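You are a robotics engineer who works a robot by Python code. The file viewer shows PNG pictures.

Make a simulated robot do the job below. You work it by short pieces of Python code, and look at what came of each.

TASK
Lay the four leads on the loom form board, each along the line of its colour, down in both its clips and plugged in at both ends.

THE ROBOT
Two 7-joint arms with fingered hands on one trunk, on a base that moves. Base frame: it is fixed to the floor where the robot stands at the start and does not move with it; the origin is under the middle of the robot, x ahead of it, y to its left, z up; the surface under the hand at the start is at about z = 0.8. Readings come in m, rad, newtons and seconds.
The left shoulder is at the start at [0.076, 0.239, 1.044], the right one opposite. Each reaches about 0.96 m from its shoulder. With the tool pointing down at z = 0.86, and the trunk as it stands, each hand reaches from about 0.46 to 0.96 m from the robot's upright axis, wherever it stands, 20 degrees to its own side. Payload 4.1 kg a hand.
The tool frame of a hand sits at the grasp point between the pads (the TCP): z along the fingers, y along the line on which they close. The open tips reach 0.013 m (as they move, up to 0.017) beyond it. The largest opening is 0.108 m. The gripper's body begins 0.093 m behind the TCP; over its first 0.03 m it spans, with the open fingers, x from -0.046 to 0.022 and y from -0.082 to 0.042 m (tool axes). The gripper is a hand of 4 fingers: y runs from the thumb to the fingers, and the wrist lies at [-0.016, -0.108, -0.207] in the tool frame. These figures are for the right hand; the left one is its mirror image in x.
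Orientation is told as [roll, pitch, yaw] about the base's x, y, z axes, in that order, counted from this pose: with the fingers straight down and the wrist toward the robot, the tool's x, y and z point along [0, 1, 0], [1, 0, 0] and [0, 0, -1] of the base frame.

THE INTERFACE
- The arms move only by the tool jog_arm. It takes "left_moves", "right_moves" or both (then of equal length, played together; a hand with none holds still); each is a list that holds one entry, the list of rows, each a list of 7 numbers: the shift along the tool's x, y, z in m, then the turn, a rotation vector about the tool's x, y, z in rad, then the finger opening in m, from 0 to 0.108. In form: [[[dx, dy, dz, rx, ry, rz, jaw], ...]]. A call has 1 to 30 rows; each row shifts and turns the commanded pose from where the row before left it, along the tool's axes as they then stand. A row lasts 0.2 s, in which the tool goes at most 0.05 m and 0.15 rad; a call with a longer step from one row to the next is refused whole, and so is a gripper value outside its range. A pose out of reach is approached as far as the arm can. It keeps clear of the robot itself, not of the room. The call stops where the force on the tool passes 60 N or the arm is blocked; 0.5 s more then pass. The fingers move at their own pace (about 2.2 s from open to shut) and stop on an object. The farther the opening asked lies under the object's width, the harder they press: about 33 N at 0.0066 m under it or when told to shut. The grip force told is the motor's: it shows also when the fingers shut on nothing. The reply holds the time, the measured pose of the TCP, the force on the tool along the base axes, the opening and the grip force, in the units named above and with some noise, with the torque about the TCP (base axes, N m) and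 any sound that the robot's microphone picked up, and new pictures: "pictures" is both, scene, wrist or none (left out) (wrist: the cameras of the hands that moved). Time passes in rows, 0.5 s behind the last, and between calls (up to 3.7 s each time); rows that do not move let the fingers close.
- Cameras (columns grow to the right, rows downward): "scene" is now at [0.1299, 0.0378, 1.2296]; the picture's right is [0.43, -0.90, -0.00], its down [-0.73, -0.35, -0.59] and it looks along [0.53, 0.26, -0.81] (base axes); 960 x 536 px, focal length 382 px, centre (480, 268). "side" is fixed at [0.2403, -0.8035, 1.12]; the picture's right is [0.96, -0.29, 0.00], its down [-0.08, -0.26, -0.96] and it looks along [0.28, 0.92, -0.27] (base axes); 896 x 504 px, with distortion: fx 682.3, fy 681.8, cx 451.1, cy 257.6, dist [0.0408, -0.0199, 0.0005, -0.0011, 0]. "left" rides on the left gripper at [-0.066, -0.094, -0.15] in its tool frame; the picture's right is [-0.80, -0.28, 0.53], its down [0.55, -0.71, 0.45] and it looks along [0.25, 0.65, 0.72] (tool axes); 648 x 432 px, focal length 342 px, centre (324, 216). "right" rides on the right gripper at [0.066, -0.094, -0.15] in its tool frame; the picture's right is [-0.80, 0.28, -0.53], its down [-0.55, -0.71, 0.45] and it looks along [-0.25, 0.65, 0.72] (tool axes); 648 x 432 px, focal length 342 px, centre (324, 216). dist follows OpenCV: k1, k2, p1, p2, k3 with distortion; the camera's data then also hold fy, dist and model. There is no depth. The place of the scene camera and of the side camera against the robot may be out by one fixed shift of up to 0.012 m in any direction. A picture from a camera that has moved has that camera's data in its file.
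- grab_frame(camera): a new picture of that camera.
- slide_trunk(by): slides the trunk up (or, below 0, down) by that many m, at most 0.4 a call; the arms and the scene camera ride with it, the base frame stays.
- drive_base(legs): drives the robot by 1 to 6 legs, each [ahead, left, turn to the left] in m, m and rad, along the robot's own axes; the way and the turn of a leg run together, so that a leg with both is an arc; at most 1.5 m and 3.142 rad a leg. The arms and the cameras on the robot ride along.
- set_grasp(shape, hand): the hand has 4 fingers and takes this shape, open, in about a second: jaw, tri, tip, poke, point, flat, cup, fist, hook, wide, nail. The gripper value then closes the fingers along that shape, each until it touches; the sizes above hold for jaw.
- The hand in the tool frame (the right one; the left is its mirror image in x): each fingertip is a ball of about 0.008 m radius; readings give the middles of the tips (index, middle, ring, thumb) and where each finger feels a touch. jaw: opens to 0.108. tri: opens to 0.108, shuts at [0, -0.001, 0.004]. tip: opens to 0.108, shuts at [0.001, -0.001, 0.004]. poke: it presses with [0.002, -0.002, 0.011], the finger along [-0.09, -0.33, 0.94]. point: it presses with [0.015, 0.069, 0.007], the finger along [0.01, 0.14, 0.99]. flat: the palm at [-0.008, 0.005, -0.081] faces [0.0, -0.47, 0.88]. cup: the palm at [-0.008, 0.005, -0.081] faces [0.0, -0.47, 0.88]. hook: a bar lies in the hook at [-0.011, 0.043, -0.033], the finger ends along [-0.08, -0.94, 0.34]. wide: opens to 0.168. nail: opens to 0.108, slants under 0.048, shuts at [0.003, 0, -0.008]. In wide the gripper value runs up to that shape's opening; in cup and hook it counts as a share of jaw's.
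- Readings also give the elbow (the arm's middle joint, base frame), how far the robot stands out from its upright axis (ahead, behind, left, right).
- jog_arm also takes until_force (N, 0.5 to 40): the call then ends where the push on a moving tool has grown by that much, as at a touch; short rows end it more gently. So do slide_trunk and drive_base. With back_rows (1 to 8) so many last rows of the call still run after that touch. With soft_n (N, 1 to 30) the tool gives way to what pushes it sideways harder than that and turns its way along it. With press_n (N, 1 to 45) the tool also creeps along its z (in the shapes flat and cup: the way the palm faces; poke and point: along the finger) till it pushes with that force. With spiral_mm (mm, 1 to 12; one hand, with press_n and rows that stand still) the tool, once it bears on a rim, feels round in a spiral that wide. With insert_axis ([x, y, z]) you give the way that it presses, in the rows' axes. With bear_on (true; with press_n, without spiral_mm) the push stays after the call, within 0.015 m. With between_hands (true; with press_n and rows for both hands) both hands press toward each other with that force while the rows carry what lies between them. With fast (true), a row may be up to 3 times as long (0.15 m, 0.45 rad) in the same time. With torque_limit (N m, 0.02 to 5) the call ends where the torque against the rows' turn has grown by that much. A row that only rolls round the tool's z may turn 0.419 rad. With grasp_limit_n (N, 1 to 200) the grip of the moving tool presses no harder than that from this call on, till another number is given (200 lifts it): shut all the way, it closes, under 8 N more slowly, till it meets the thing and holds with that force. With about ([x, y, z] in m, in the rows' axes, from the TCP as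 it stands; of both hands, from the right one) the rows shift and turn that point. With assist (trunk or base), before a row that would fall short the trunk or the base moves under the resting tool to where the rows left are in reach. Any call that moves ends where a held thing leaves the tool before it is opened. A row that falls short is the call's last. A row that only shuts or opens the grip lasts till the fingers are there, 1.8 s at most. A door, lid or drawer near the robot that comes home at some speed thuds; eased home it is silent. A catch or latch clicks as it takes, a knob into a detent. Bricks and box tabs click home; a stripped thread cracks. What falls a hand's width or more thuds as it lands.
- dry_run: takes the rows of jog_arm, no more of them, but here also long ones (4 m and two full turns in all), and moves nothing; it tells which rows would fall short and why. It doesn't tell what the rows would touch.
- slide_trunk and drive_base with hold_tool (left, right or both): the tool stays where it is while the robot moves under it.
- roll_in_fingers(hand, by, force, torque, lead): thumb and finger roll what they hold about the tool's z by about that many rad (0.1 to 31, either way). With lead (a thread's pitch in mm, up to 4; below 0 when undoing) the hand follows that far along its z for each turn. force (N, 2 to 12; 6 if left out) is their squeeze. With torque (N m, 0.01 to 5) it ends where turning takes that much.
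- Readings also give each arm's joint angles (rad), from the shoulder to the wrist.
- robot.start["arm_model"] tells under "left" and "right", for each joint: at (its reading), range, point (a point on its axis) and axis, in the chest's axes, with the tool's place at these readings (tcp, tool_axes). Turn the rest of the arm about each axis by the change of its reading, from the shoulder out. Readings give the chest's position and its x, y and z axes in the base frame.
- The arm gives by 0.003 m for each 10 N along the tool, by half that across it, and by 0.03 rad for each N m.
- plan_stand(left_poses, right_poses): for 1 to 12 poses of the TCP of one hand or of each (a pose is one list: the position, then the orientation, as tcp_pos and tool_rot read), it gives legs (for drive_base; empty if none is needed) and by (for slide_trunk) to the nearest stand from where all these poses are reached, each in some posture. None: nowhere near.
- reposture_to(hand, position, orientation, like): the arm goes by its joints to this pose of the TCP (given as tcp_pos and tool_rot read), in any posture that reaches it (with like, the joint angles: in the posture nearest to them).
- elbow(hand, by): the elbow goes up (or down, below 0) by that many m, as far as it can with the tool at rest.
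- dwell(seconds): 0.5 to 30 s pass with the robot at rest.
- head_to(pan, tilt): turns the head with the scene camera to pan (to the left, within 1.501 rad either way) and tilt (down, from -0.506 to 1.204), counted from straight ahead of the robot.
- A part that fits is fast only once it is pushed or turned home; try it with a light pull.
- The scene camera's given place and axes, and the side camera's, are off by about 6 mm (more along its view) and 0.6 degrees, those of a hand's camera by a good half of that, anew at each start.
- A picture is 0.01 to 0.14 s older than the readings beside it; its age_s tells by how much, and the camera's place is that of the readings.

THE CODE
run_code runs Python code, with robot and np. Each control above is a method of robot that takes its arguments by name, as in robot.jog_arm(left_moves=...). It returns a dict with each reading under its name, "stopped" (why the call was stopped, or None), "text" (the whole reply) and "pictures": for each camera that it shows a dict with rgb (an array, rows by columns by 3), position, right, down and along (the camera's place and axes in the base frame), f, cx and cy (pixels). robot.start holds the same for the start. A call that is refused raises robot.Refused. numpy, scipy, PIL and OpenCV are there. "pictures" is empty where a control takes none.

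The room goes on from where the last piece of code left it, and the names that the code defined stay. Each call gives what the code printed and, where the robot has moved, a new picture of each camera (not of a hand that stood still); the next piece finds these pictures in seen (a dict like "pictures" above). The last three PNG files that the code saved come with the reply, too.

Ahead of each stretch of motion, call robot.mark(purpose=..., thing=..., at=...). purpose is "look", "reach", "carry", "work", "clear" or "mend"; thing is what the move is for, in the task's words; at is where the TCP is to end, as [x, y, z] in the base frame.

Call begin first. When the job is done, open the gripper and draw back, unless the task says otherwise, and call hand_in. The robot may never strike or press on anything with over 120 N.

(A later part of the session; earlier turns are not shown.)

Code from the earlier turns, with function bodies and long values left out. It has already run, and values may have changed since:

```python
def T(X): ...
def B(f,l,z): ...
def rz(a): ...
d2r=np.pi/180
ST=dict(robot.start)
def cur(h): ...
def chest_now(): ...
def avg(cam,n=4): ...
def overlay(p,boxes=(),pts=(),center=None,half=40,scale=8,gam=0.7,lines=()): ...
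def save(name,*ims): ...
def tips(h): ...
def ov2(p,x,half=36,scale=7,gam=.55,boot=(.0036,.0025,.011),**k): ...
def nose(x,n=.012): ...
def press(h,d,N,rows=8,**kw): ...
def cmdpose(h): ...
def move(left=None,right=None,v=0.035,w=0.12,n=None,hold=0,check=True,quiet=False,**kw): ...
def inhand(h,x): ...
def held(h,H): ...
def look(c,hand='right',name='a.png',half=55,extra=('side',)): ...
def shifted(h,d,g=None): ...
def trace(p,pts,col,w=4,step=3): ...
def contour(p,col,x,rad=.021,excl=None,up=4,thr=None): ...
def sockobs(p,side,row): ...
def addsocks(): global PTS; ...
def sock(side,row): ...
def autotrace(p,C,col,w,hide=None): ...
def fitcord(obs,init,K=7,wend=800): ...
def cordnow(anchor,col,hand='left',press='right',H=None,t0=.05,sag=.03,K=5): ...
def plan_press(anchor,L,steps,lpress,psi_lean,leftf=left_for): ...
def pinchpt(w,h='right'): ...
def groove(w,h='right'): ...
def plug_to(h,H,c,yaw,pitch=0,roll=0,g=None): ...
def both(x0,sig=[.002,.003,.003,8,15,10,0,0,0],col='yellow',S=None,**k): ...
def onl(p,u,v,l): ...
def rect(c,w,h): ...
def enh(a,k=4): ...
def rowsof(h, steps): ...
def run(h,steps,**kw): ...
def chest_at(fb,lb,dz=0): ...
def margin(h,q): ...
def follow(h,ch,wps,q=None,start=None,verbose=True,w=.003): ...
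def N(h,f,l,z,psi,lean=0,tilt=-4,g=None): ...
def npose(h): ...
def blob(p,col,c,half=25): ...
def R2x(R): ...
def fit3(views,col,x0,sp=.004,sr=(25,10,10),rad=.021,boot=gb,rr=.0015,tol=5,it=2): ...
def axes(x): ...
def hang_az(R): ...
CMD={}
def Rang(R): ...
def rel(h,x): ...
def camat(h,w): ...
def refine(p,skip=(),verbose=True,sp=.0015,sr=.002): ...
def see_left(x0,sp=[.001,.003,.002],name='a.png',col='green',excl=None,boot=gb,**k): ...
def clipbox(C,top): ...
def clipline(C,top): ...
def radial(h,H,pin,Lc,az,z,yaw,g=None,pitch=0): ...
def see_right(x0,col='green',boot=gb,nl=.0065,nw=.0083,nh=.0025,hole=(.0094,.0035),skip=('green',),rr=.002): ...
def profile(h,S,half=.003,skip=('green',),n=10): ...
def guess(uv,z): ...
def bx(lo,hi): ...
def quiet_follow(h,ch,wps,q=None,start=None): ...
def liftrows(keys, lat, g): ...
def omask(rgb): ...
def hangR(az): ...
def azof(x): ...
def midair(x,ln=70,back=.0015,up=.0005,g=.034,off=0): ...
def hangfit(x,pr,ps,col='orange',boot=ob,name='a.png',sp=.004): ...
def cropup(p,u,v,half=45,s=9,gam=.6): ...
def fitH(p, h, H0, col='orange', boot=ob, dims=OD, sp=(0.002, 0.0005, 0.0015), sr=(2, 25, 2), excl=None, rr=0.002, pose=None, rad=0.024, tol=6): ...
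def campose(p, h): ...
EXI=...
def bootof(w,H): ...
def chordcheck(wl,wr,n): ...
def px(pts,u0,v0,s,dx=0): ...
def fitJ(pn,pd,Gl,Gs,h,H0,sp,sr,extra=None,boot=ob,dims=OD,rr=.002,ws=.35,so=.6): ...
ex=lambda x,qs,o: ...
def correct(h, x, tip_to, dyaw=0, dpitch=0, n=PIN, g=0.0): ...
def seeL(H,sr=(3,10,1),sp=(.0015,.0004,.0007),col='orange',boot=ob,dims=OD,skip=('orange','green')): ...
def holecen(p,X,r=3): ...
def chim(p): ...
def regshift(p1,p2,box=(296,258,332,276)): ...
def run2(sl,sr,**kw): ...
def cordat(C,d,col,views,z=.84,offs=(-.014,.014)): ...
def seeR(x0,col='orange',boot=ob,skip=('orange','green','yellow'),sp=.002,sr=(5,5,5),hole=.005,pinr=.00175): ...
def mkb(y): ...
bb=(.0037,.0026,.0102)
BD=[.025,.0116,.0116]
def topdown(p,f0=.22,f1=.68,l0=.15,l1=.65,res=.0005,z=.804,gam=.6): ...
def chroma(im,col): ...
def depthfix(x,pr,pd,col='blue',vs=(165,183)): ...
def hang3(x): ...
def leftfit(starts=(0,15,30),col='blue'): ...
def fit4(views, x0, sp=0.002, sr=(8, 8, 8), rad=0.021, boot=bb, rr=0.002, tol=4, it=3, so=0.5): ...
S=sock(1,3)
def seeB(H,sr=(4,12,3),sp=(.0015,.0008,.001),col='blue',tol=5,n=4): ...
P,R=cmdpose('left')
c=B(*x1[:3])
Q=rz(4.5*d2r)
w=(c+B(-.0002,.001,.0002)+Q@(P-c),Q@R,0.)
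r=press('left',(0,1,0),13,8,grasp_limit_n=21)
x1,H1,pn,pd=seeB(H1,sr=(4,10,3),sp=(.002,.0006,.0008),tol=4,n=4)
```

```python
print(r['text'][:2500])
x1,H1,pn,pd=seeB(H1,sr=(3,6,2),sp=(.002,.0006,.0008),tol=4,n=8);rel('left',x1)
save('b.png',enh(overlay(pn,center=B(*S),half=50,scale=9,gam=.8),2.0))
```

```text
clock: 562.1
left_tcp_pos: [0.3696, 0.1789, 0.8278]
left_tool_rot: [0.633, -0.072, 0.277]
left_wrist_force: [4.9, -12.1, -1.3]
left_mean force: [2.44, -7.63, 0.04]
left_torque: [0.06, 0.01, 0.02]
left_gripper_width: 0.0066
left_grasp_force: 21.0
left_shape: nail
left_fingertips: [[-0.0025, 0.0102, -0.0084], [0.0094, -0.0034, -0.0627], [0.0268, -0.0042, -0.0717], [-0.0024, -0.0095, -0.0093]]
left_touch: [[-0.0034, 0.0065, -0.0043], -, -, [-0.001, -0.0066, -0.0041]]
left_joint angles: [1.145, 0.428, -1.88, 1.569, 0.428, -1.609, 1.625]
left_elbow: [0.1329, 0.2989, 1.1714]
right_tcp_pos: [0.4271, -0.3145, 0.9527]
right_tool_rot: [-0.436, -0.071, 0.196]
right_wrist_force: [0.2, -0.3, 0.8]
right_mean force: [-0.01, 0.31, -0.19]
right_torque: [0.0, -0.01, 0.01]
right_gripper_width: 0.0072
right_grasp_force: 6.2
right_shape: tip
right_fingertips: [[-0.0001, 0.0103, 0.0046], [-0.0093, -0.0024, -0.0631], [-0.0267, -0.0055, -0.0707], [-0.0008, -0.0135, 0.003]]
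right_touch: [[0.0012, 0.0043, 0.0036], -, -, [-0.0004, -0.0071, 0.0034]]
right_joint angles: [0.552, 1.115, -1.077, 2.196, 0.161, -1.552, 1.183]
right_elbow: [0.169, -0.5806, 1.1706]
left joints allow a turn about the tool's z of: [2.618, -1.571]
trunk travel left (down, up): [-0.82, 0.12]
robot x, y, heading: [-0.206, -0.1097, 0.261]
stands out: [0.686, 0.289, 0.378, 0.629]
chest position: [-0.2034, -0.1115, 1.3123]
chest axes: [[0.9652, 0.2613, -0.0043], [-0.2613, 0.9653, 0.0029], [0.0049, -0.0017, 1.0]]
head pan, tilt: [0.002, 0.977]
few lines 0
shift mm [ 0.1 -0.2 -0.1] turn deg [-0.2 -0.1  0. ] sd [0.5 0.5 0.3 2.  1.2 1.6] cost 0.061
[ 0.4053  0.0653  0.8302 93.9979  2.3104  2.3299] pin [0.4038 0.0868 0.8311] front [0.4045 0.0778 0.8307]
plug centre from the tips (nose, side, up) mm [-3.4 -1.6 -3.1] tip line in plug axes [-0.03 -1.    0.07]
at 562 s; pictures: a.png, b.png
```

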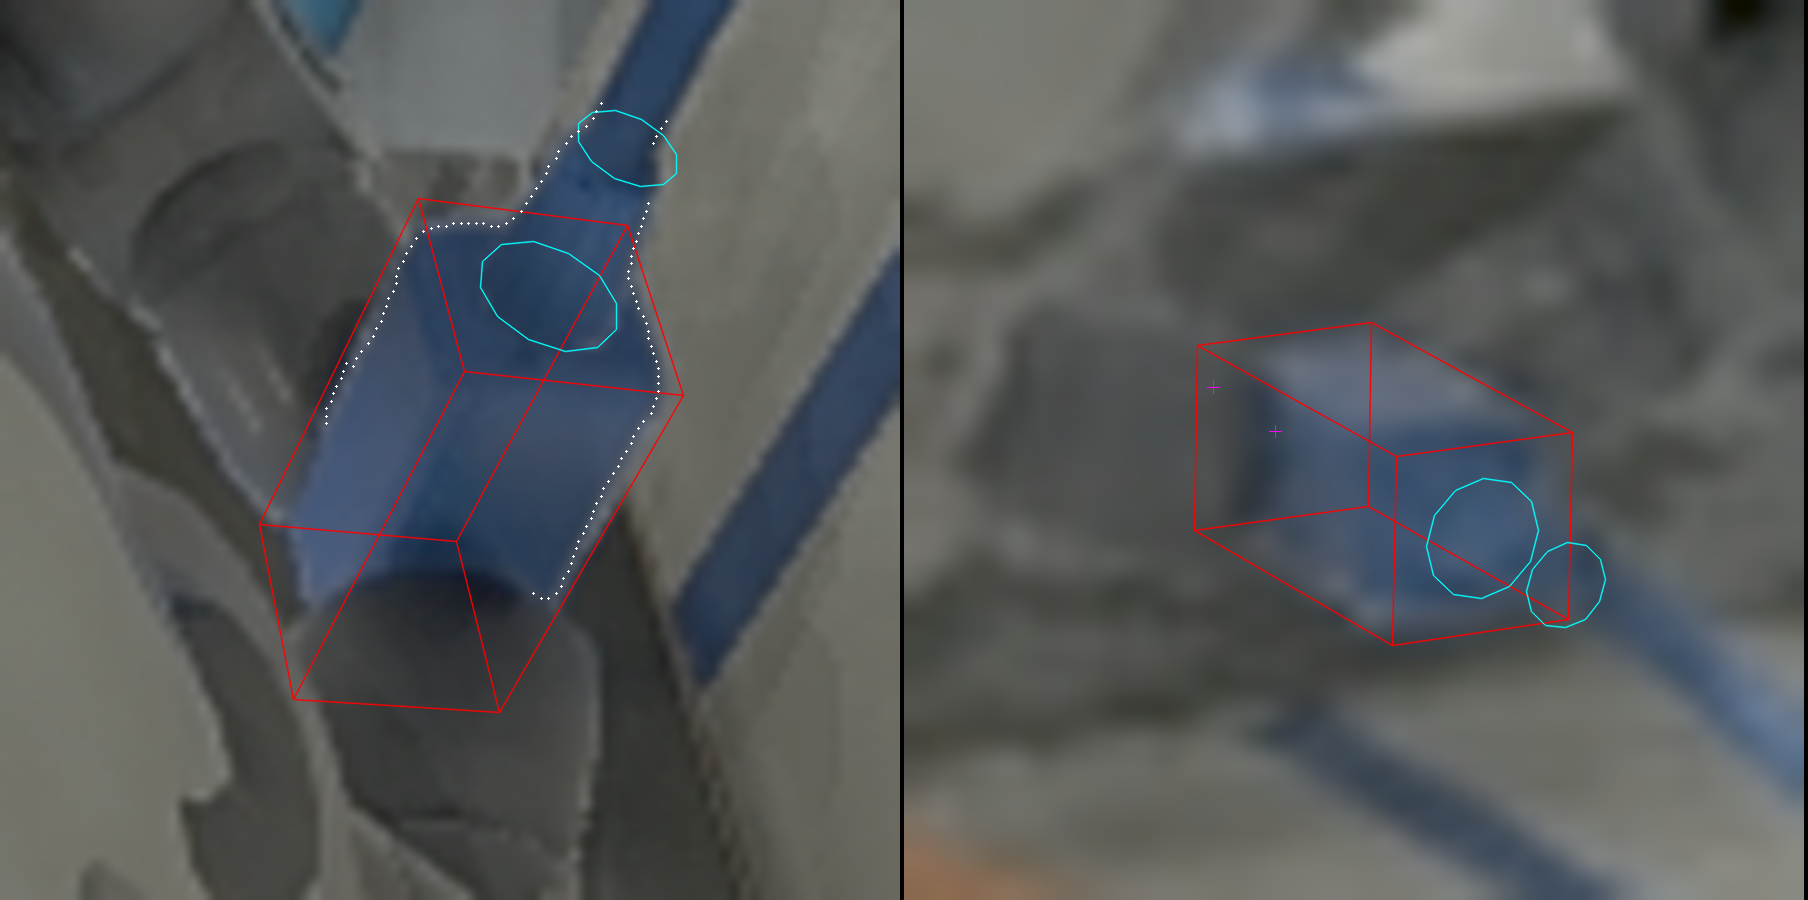

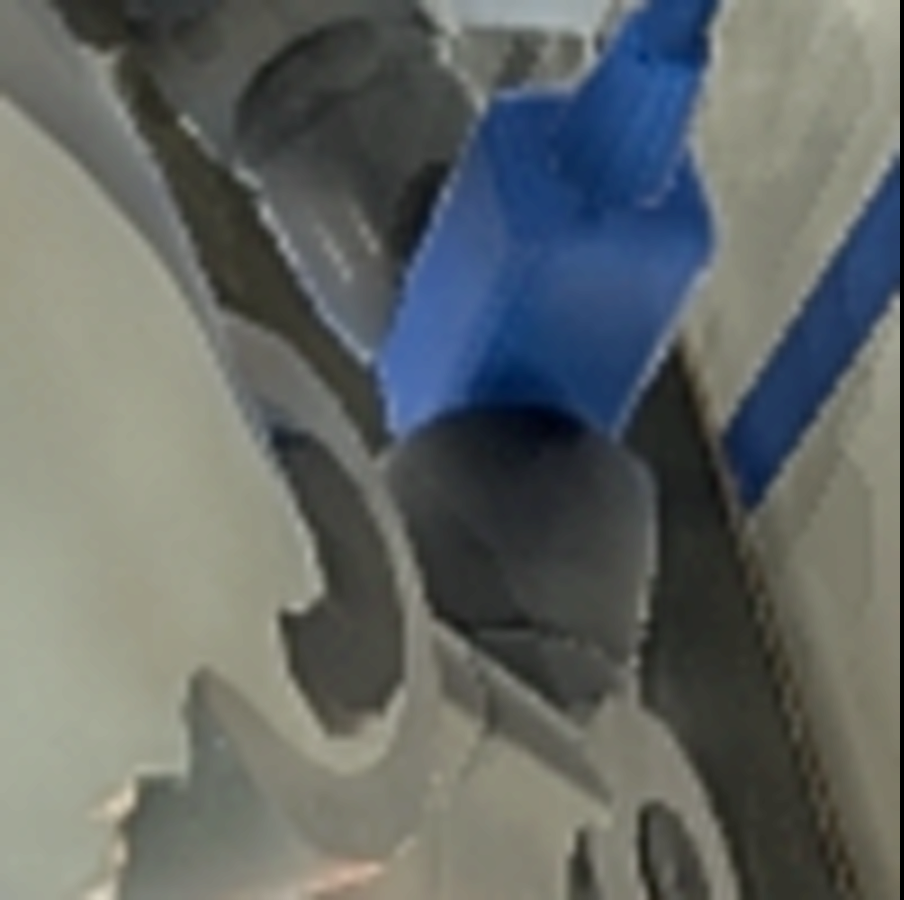

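```python
r=press('left',(0,1,0),17,6,grasp_limit_n=28);CMD['left']=None;print(ST['left_wrist_force'])
x1,H1,pn,pd=seeB(H1,sr=(3,6,2),sp=(.002,.0006,.0008),tol=4,n=6);rel('left',x1)
```

```text
{'left_touch': [[-0.003, 0.0064, -0.0042], None, None, [-0.0008, -0.0075, -0.0034]], 'right_touch': [[0.0021, 0.0056, 0.0036], None, None, [0.0011, -0.0071, 0.0032]]}
left G [0.4036 0.0783 0.8246] [ 3.1 36.1  0.9] F [ -0.2 -16.3  -1.9] w 0.0068 gf 28.4 q [ 1.14  0.43 -1.88  1.57  0.43 -1.61  1.62] elb [0.21 0.25 1.17]
[[-0.0025, 0.0102, -0.0084], [0.0094, -0.0034, -0.0627], [0.0268, -0.0042, -0.0717], [-0.0023, -0.0097, -0.01]]
[6.4, -16.8, -1.7]
few lines 0
shift mm [ 0.  -0.2 -0.1] turn deg [ 0.2 -0.4 -0.1] sd [0.5 0.5 0.3 2.  1.2 1.6] cost 0.06
[ 0.4054  0.065   0.8297 94.0464  2.704   2.6266] pin [0.4039 0.0864 0.8307] front [0.4045 0.0774 0.8303]
plug centre from the tips (nose, side, up) mm [-4.  -2.  -3.9] tip line in plug axes [-0.02 -1.    0.05]
at 564 s; pictures: scene, side, a.png
```

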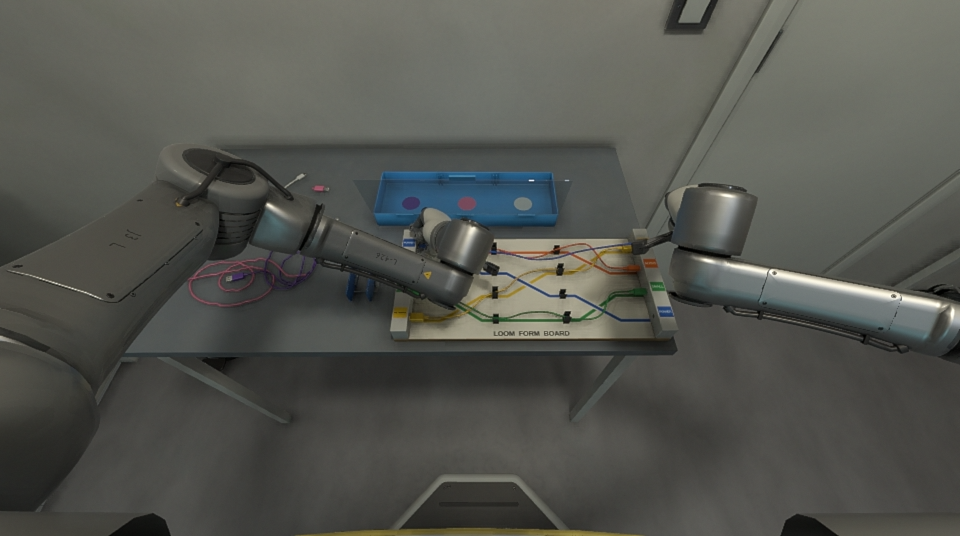

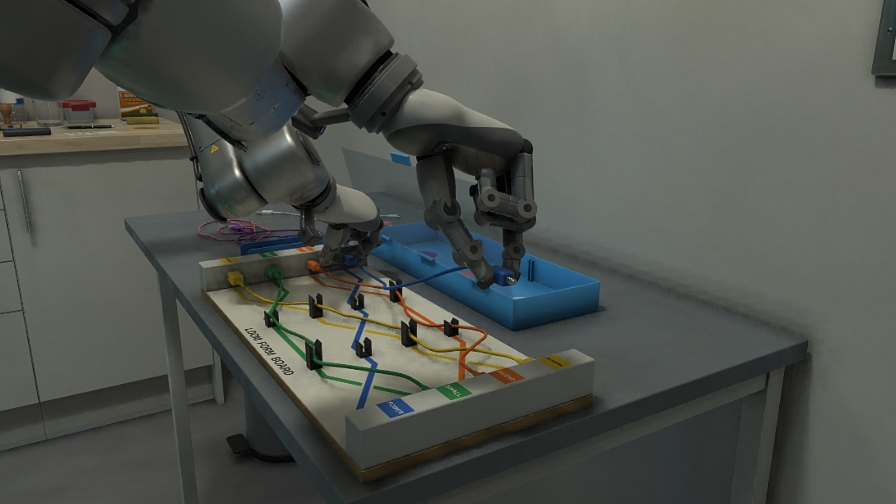

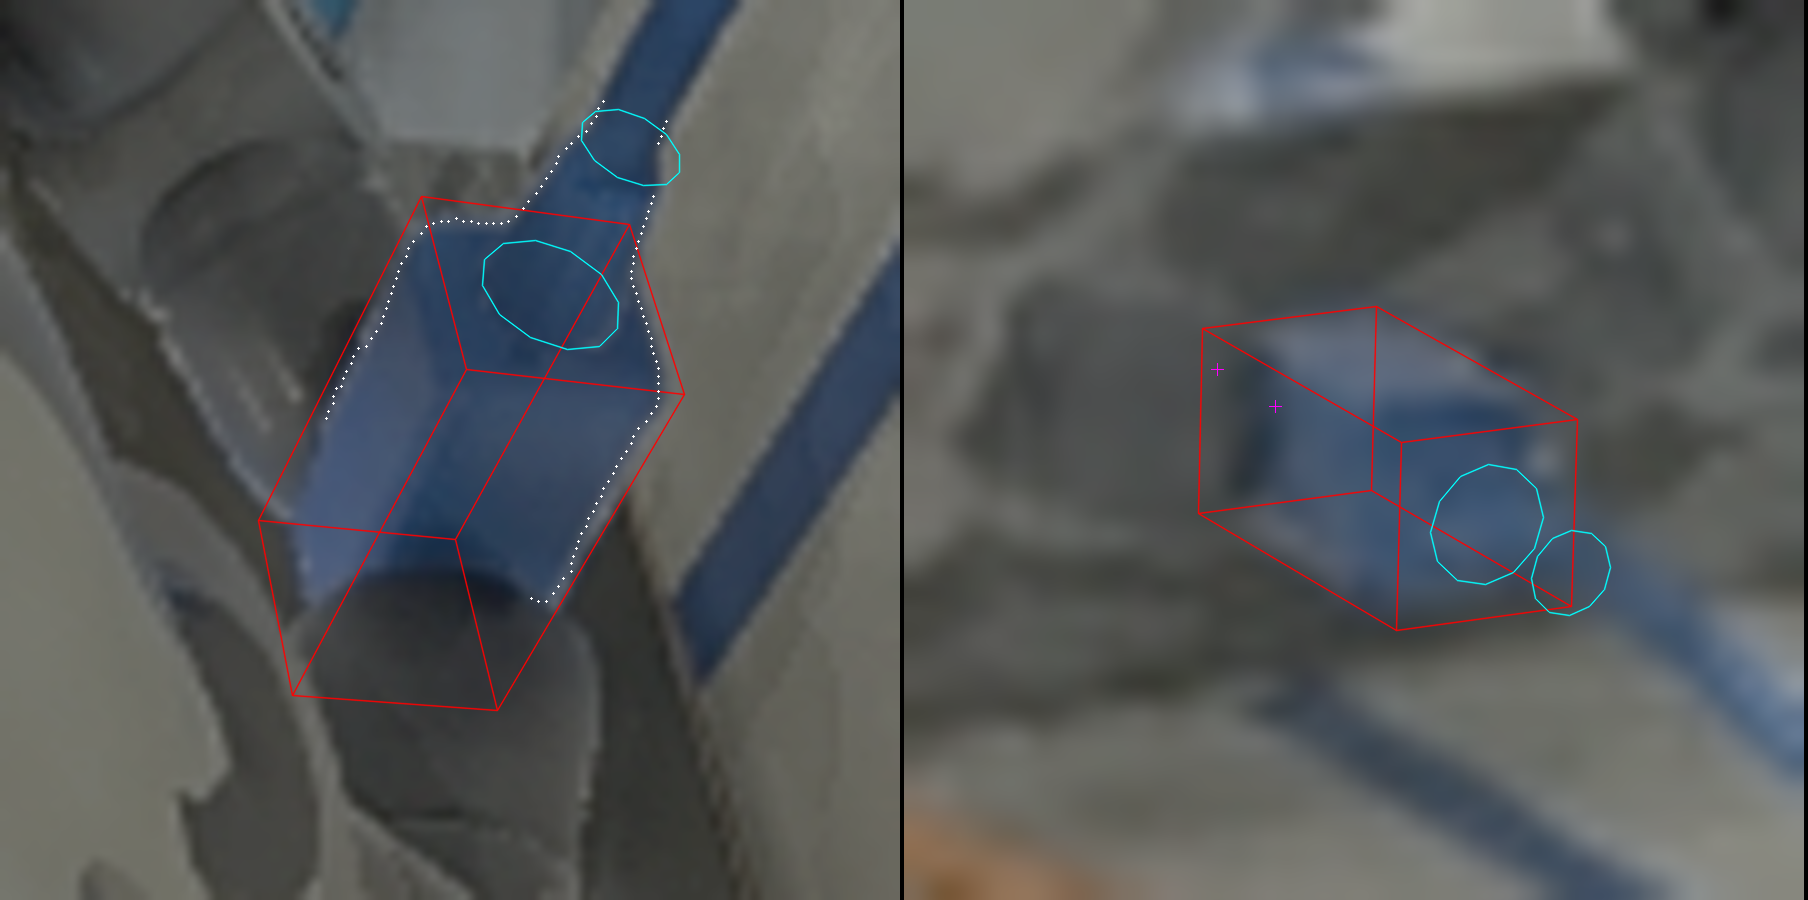

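```python
t=tips('left');tc=T((t[0]+t[3])/2);print(tc)
d=np.array([.4046,.0590,.8308])-tc;d[0]=0;print(d)
robot.mark(purpose='work',thing='blue lead (take the left plug further back to press it home)',at=[float(v) for v in cur('left')[0]+B(*d)])
z=(0,0,0)
r=run2([(z,.017),((0,-.0005,0),.017),((0,-.001,0),.017),((0,(d[1]+.0015)/2,d[2]/2),.017),((0,(d[1]+.0015)/2,d[2]/2),.017),(z,.017)],[((0,.0007,0),0.)]*4+[(z,0.)]*2)
print(ST['left_fingertips']);t=tips('left');print(T((t[0]+t[3])/2))
pn=avg('left',6);pd=avg('side',6);pn['col']='blue';pn['excl']=EXI;pn['so']=.4;pd['col']='blue';pd['so']=.25;pd['sg']=.3;pd['tol']=2.5
x0=np.r_[S[0],.0653,S[2],90,0,2,BD];x2=fit4([pn,pd],x0,sp=.001,sr=(4,3,2));print('front',nose(x2,0));rel('left',x2)
save('a.png',ov2(pn,x2,half=45,scale=10,gam=.6,boot=bb),ov2(pd,x2,half=18,scale=25,gam=.5,boot=bb,pts=[B(*S)]))
```

```text
[0.4034 0.0686 0.8338]
[ 0.     -0.0096 -0.003 ]
{'left_touch': [None, None, None, [0.0025, -0.0479, -0.0157]], 'right_touch': [[0.0027, 0.0047, 0.0038], None, None, [0.001, -0.0064, 0.0029]]}
left G [0.4031 0.0765 0.8212] [ 3.2 36.2  0.7] F [ 1.  -0.8  0.4] w 0.0139 gf 0.1 q [ 1.13  0.41 -1.87  1.55  0.43 -1.61  1.61] elb [0.2  0.25 1.17]
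right G [ 0.3275 -0.4139  0.9501] [ -5.7 -24.8   0.6] F [-0.5  1.   0. ] w 0.0078 gf 6.3 q [ 0.55  1.11 -1.08  2.2   0.16 -1.55  1.18] elb [ 0.01 -0.6   1.17]
[[-0.0029, 0.0156, -0.0068], [0.0089, -0.0028, -0.056], [0.0269, -0.0063, -0.0634], [-0.0015, -0.0163, -0.0082]]
[0.4024 0.0679 0.8291]
fit [ 0.4052  0.0655  0.83   91.5282 -0.1998  2.7371] sd [0.5 0.6 0.4 2.3 0.7 1. ] off [ 0.1  0.2  0.1 -0.2] cost 0.068
front [0.4049 0.0779 0.8299]
plug centre from the tips (nose, side, up) mm [-2.6 -2.8  1. ] tip line in plug axes [-0.02 -1.    0.06]
at 567 s; pictures: scene, left, side, a.png
```

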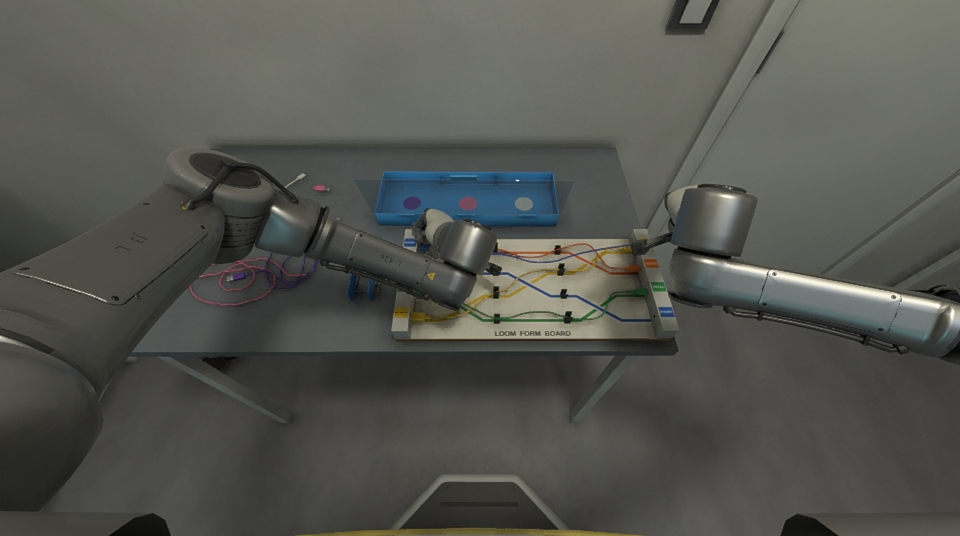

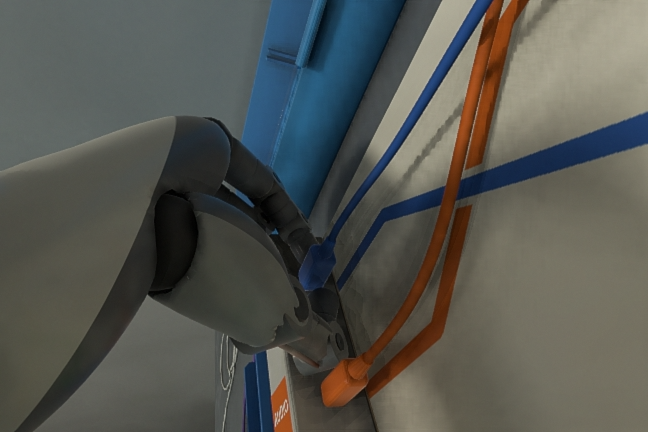

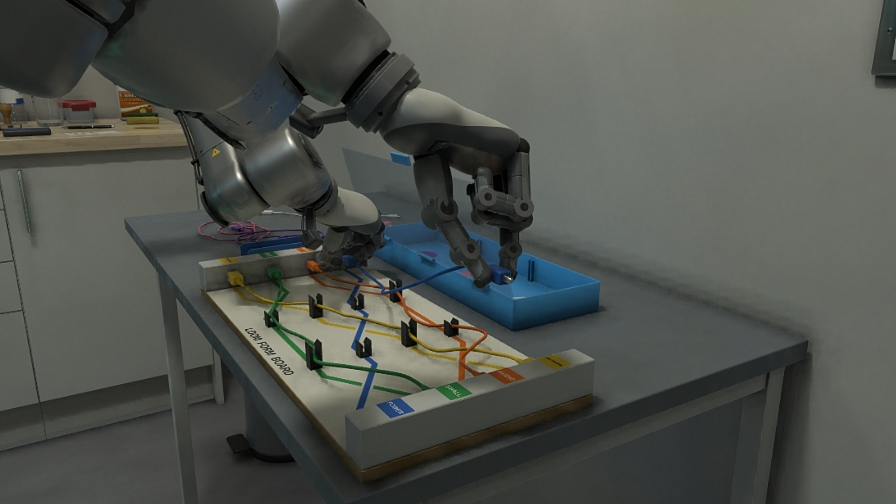

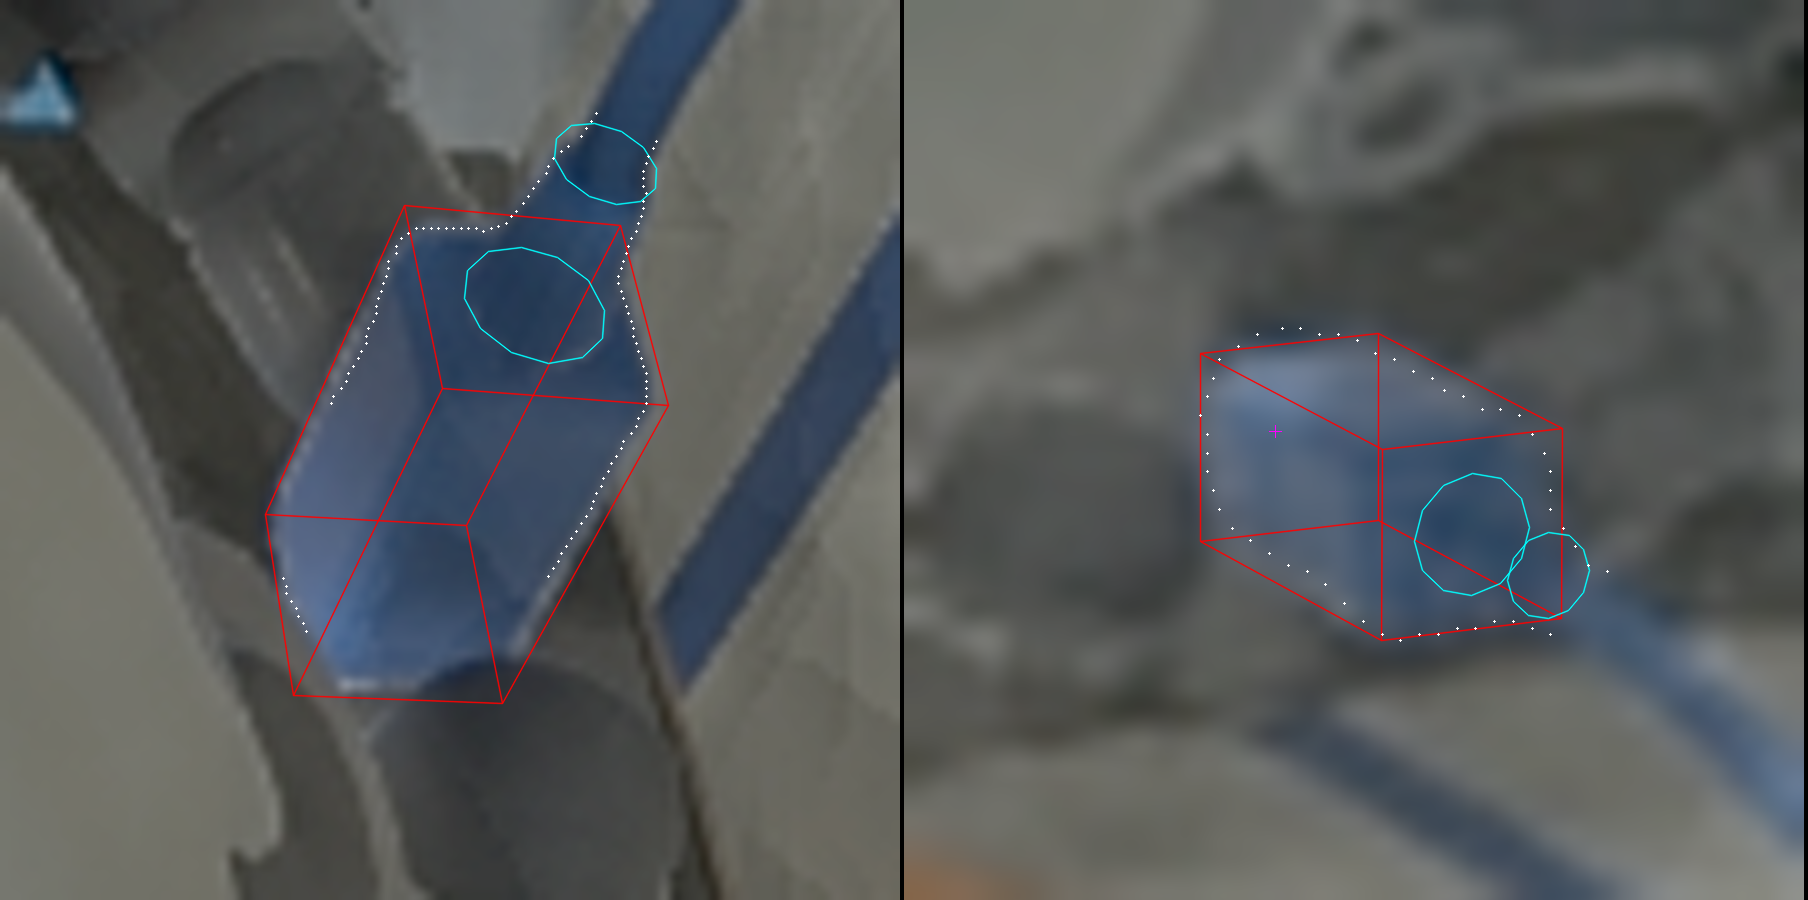

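```python
CMD['left']=None
r=run('left',[((.0012,-.001,.001),.017),((.0008,-.004,.0006),.017),((0,-.004,0),.016),(z,.014),(z,0.)],grasp_limit_n=14)
print(ST['left_fingertips']);t=tips('left');print(T((t[0]+t[3])/2))
pn=avg('left',4);pd=avg('side',4);pn['col']='blue';pn['excl']=EXI;pn['so']=.4;pd['col']='blue';pd['so']=.25;pd['sg']=.3;pd['tol']=2.5
x2=fit4([pn,pd],x0,sp=.001,sr=(4,3,2));print('front',nose(x2,0));rel('left',x2)
save('a.png',ov2(pn,x2,half=45,scale=10,gam=.6,boot=bb),ov2(pd,x2,half=18,scale=25,gam=.5,boot=bb,pts=[B(*S)]))
```

```text
{'left_touch': [[-0.0027, 0.0061, -0.0083], None, None, [-0.0005, -0.0058, -0.0069]], 'right_touch': [[0.0028, 0.0046, 0.0035], None, None, [0.0009, -0.0068, 0.003]]}
left G [0.4049 0.0691 0.8223] [ 3.1 36.2  0.8] F [-0.2 -0.1 -0. ] w 0.0073 gf 13.8 q [ 1.14  0.39 -1.86  1.53  0.43 -1.61  1.61] elb [0.2  0.24 1.16]
[[-0.003, 0.0095, -0.0079], [0.0087, -0.0033, -0.0576], [0.0272, -0.0084, -0.0658], [-0.0026, -0.0121, -0.0093]]
[0.4031 0.0594 0.8307]
fit [ 0.4055  0.0644  0.8298 91.007   1.9608  1.8296] sd [0.5 0.7 0.4 3.3 1.  1.2] off [-0.4  0.  -0.5  0.6] cost 0.098
front [0.4053 0.0769 0.8302]
plug centre from the tips (nose, side, up) mm [ 5.  -2.6 -1. ] tip line in plug axes [ 0.02 -1.    0.04]
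at 570 s; pictures: scene, left, side, a.png
```

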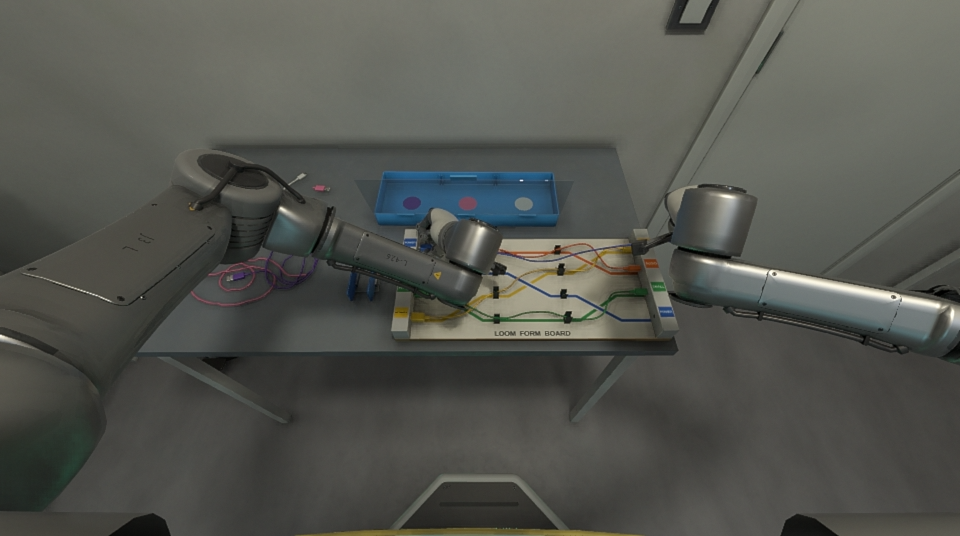

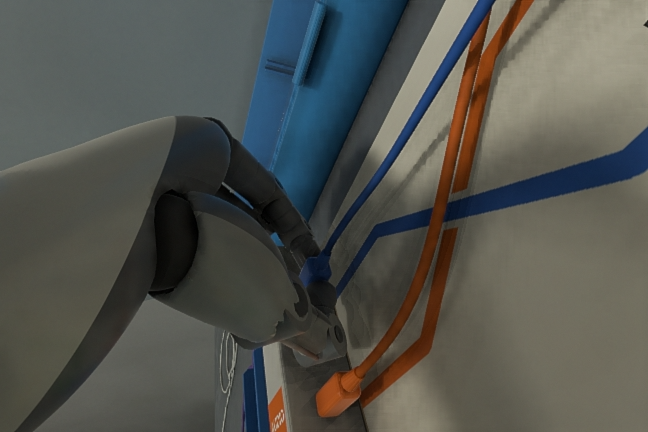

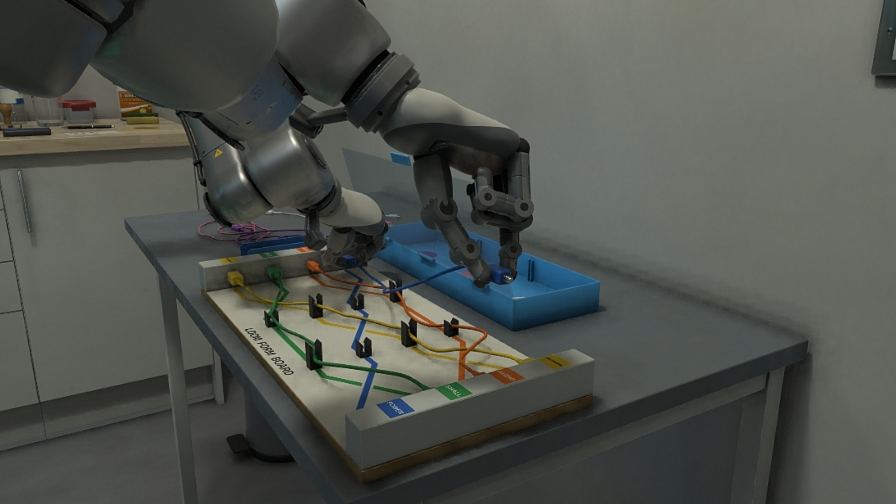

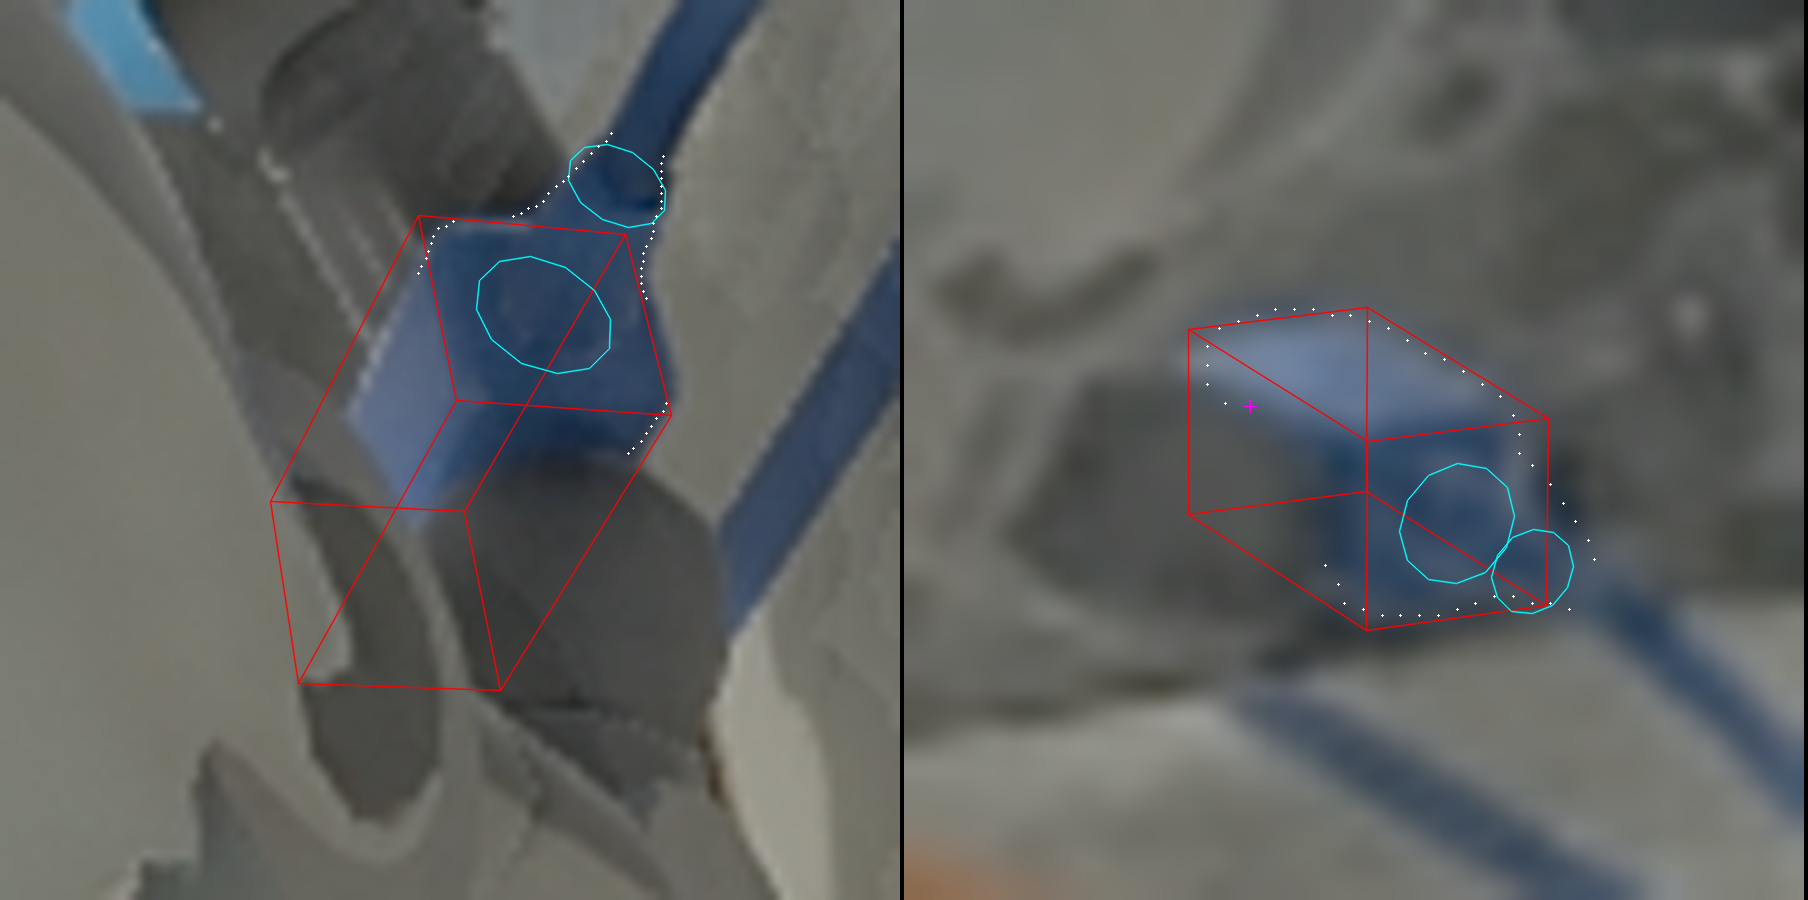

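```python
H1=inhand('left',x2)
robot.mark(purpose='work',thing='blue lead (press the left plug home)',at=[float(v) for v in cur('left')[0]+B(0,.002,0)])
r=press('left',(0,1,0),16,9,grasp_limit_n=28);CMD['left']=None;print(ST['left_wrist_force']);t=tips('left');print(T((t[0]+t[3])/2))
pn=avg('left',4);pd=avg('side',4);pn['col']='blue';pn['excl']=EXI;pn['so']=.4;pd['col']='blue';pd['so']=.25;pd['sg']=.3;pd['tol']=2.5
x2=fit4([pn,pd],x0,sp=.0012,sr=(4,2,2));print('front',nose(x2,0));rel('left',x2)
save('a.png',ov2(pn,x2,half=45,scale=10,gam=.6,boot=bb),ov2(pd,x2,half=18,scale=25,gam=.5,boot=bb,pts=[B(*S)]))
```

```text
{'left_touch': [[-0.0022, 0.0045, -0.0052], None, None, [0.0011, -0.0061, -0.0051]], 'right_touch': [[0.002, 0.0054, 0.004], None, None, [0.0008, -0.0061, 0.0019]], 'heard': 'snap'}
left G [0.4035 0.0728 0.8203] [ 2.9 36.1  0.8] F [ -1.8 -12.8   0. ] w 0.0072 gf 27.9 q [ 1.13  0.42 -1.86  1.55  0.42 -1.61  1.61] elb [0.2  0.25 1.17]
[[-0.0036, 0.0108, -0.0073], [0.0093, -0.0033, -0.0629], [0.0271, -0.0052, -0.0711], [-0.0026, -0.0121, -0.0093]]
[2.5, -15.9, 0.3]
[0.4024 0.063  0.8283]
fit [ 0.404   0.0676  0.8307 89.2987  0.6948  0.4151] sd [0.6 0.8 0.4 2.6 1.  1.3] off [ 0.2 -0.6 -0.6 -0.2] cost 0.092
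front [0.4042 0.0801 0.8308]
plug centre from the tips (nose, side, up) mm [ 4.6 -1.6  2.3] tip line in plug axes [ 0.04 -1.   -0.02]
at 572 s; pictures: scene, left, side, a.png
```

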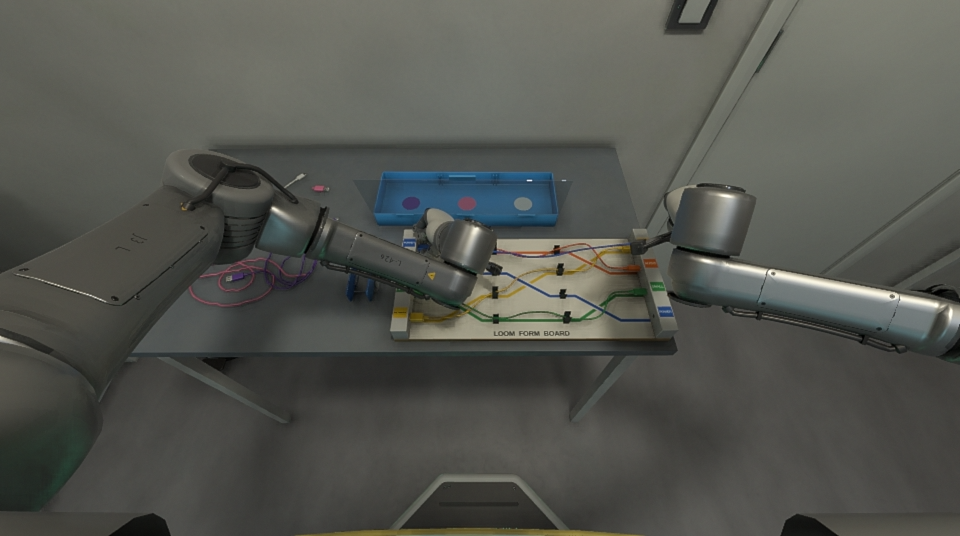

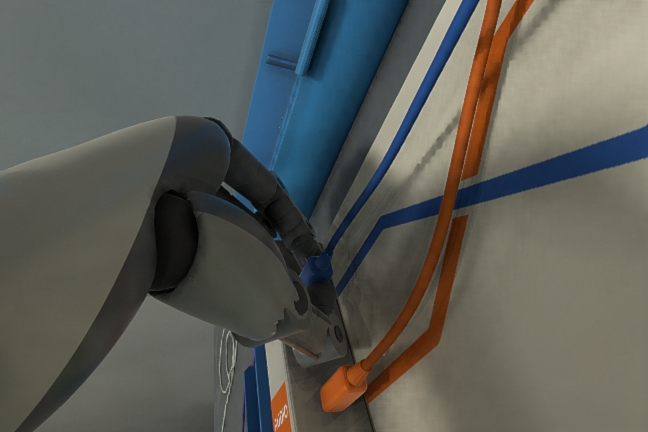

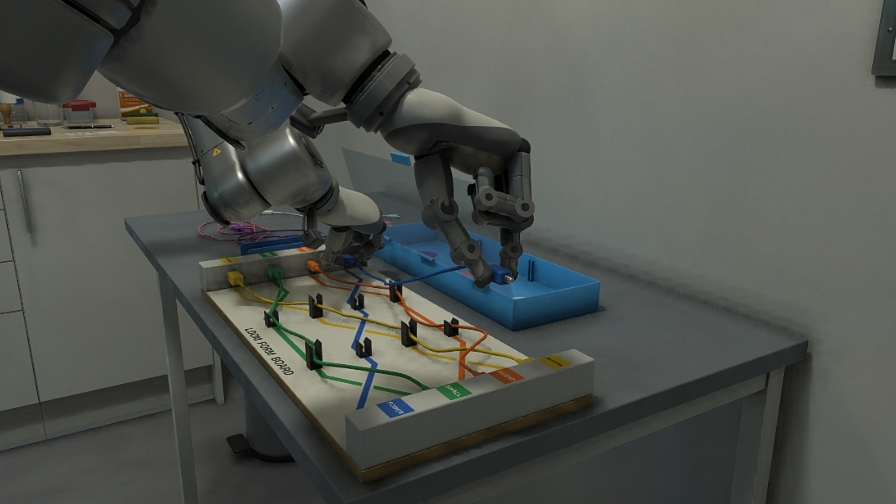

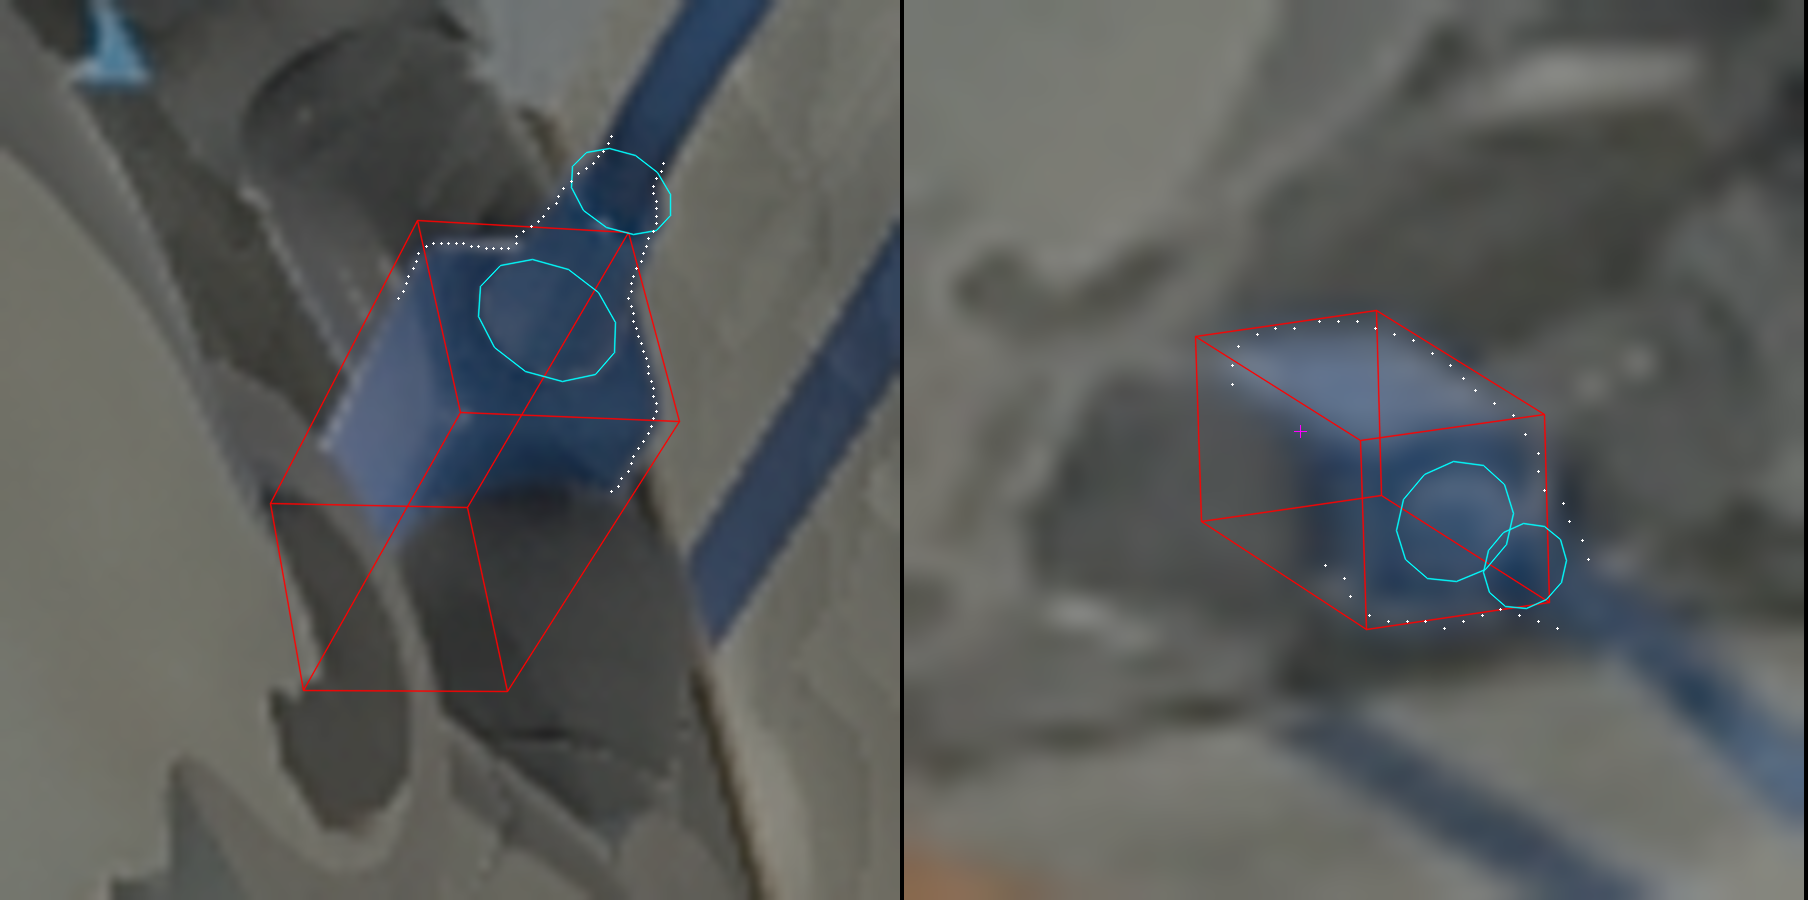

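```python
robot.mark(purpose='work',thing='blue lead (light pull on the left plug)',at=[float(v) for v in cur('left')[0]+B(0,-.002,0)])
r=run('left',[((0,-.0023,0),0.)]*3+[(z,0.)]*3)
if T(r['left_mean force'])[1]<1.2:
    r=run('left',[((0,-.0013,0),0.)]+[(z,0.)]*3)
pn=avg('left',4);pd=avg('side',4);pn['col']='blue';pn['excl']=EXI;pn['so']=.4;pd['col']='blue';pd['so']=.25;pd['sg']=.3;pd['tol']=2.5
x2=fit4([pn,pd],x0,sp=.0012,sr=(4,2,2));print('front',nose(x2,0));rel('left',x2)
```

```text
{'left_touch': [[-0.0013, 0.0052, -0.0061], None, None, [0.0006, -0.0069, -0.005]], 'right_touch': [[0.002, 0.0047, 0.0042], None, None, [0.0011, -0.0069, 0.0029]]}
left G [0.4036 0.0726 0.8203] [ 3.3 36.1  0.6] F [-1.8 -3.9  0.2] w 0.0071 gf 27.8 q [ 1.13  0.41 -1.85  1.54  0.42 -1.61  1.6 ] elb [0.2  0.25 1.16]
{'left_touch': [[-0.0018, 0.0054, -0.0057], None, None, [0.0008, -0.0065, -0.0048]], 'right_touch': [[0.002, 0.0048, 0.0041], None, None, [0.0012, -0.0075, 0.0033]]}
left G [0.4035 0.0725 0.8203] [ 3.4 36.1  0.7] F [-0.8 -1.4 -0.4] w 0.0064 gf 27.8 q [ 1.13  0.41 -1.85  1.54  0.42 -1.62  1.6 ] elb [0.2  0.25 1.16]
fit [ 0.405   0.0669  0.8309 89.9973  0.3628  1.1852] sd [0.6 0.8 0.4 2.7 1.  1.2] off [ 0.5 -0.2 -0.3 -0.6] cost 0.081
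front [0.405  0.0794 0.831 ]
plug centre from the tips (nose, side, up) mm [ 4.  -3.1  2.2] tip line in plug axes [ 0.05 -1.    0.03]
at 575 s; pictures: scene, side
```

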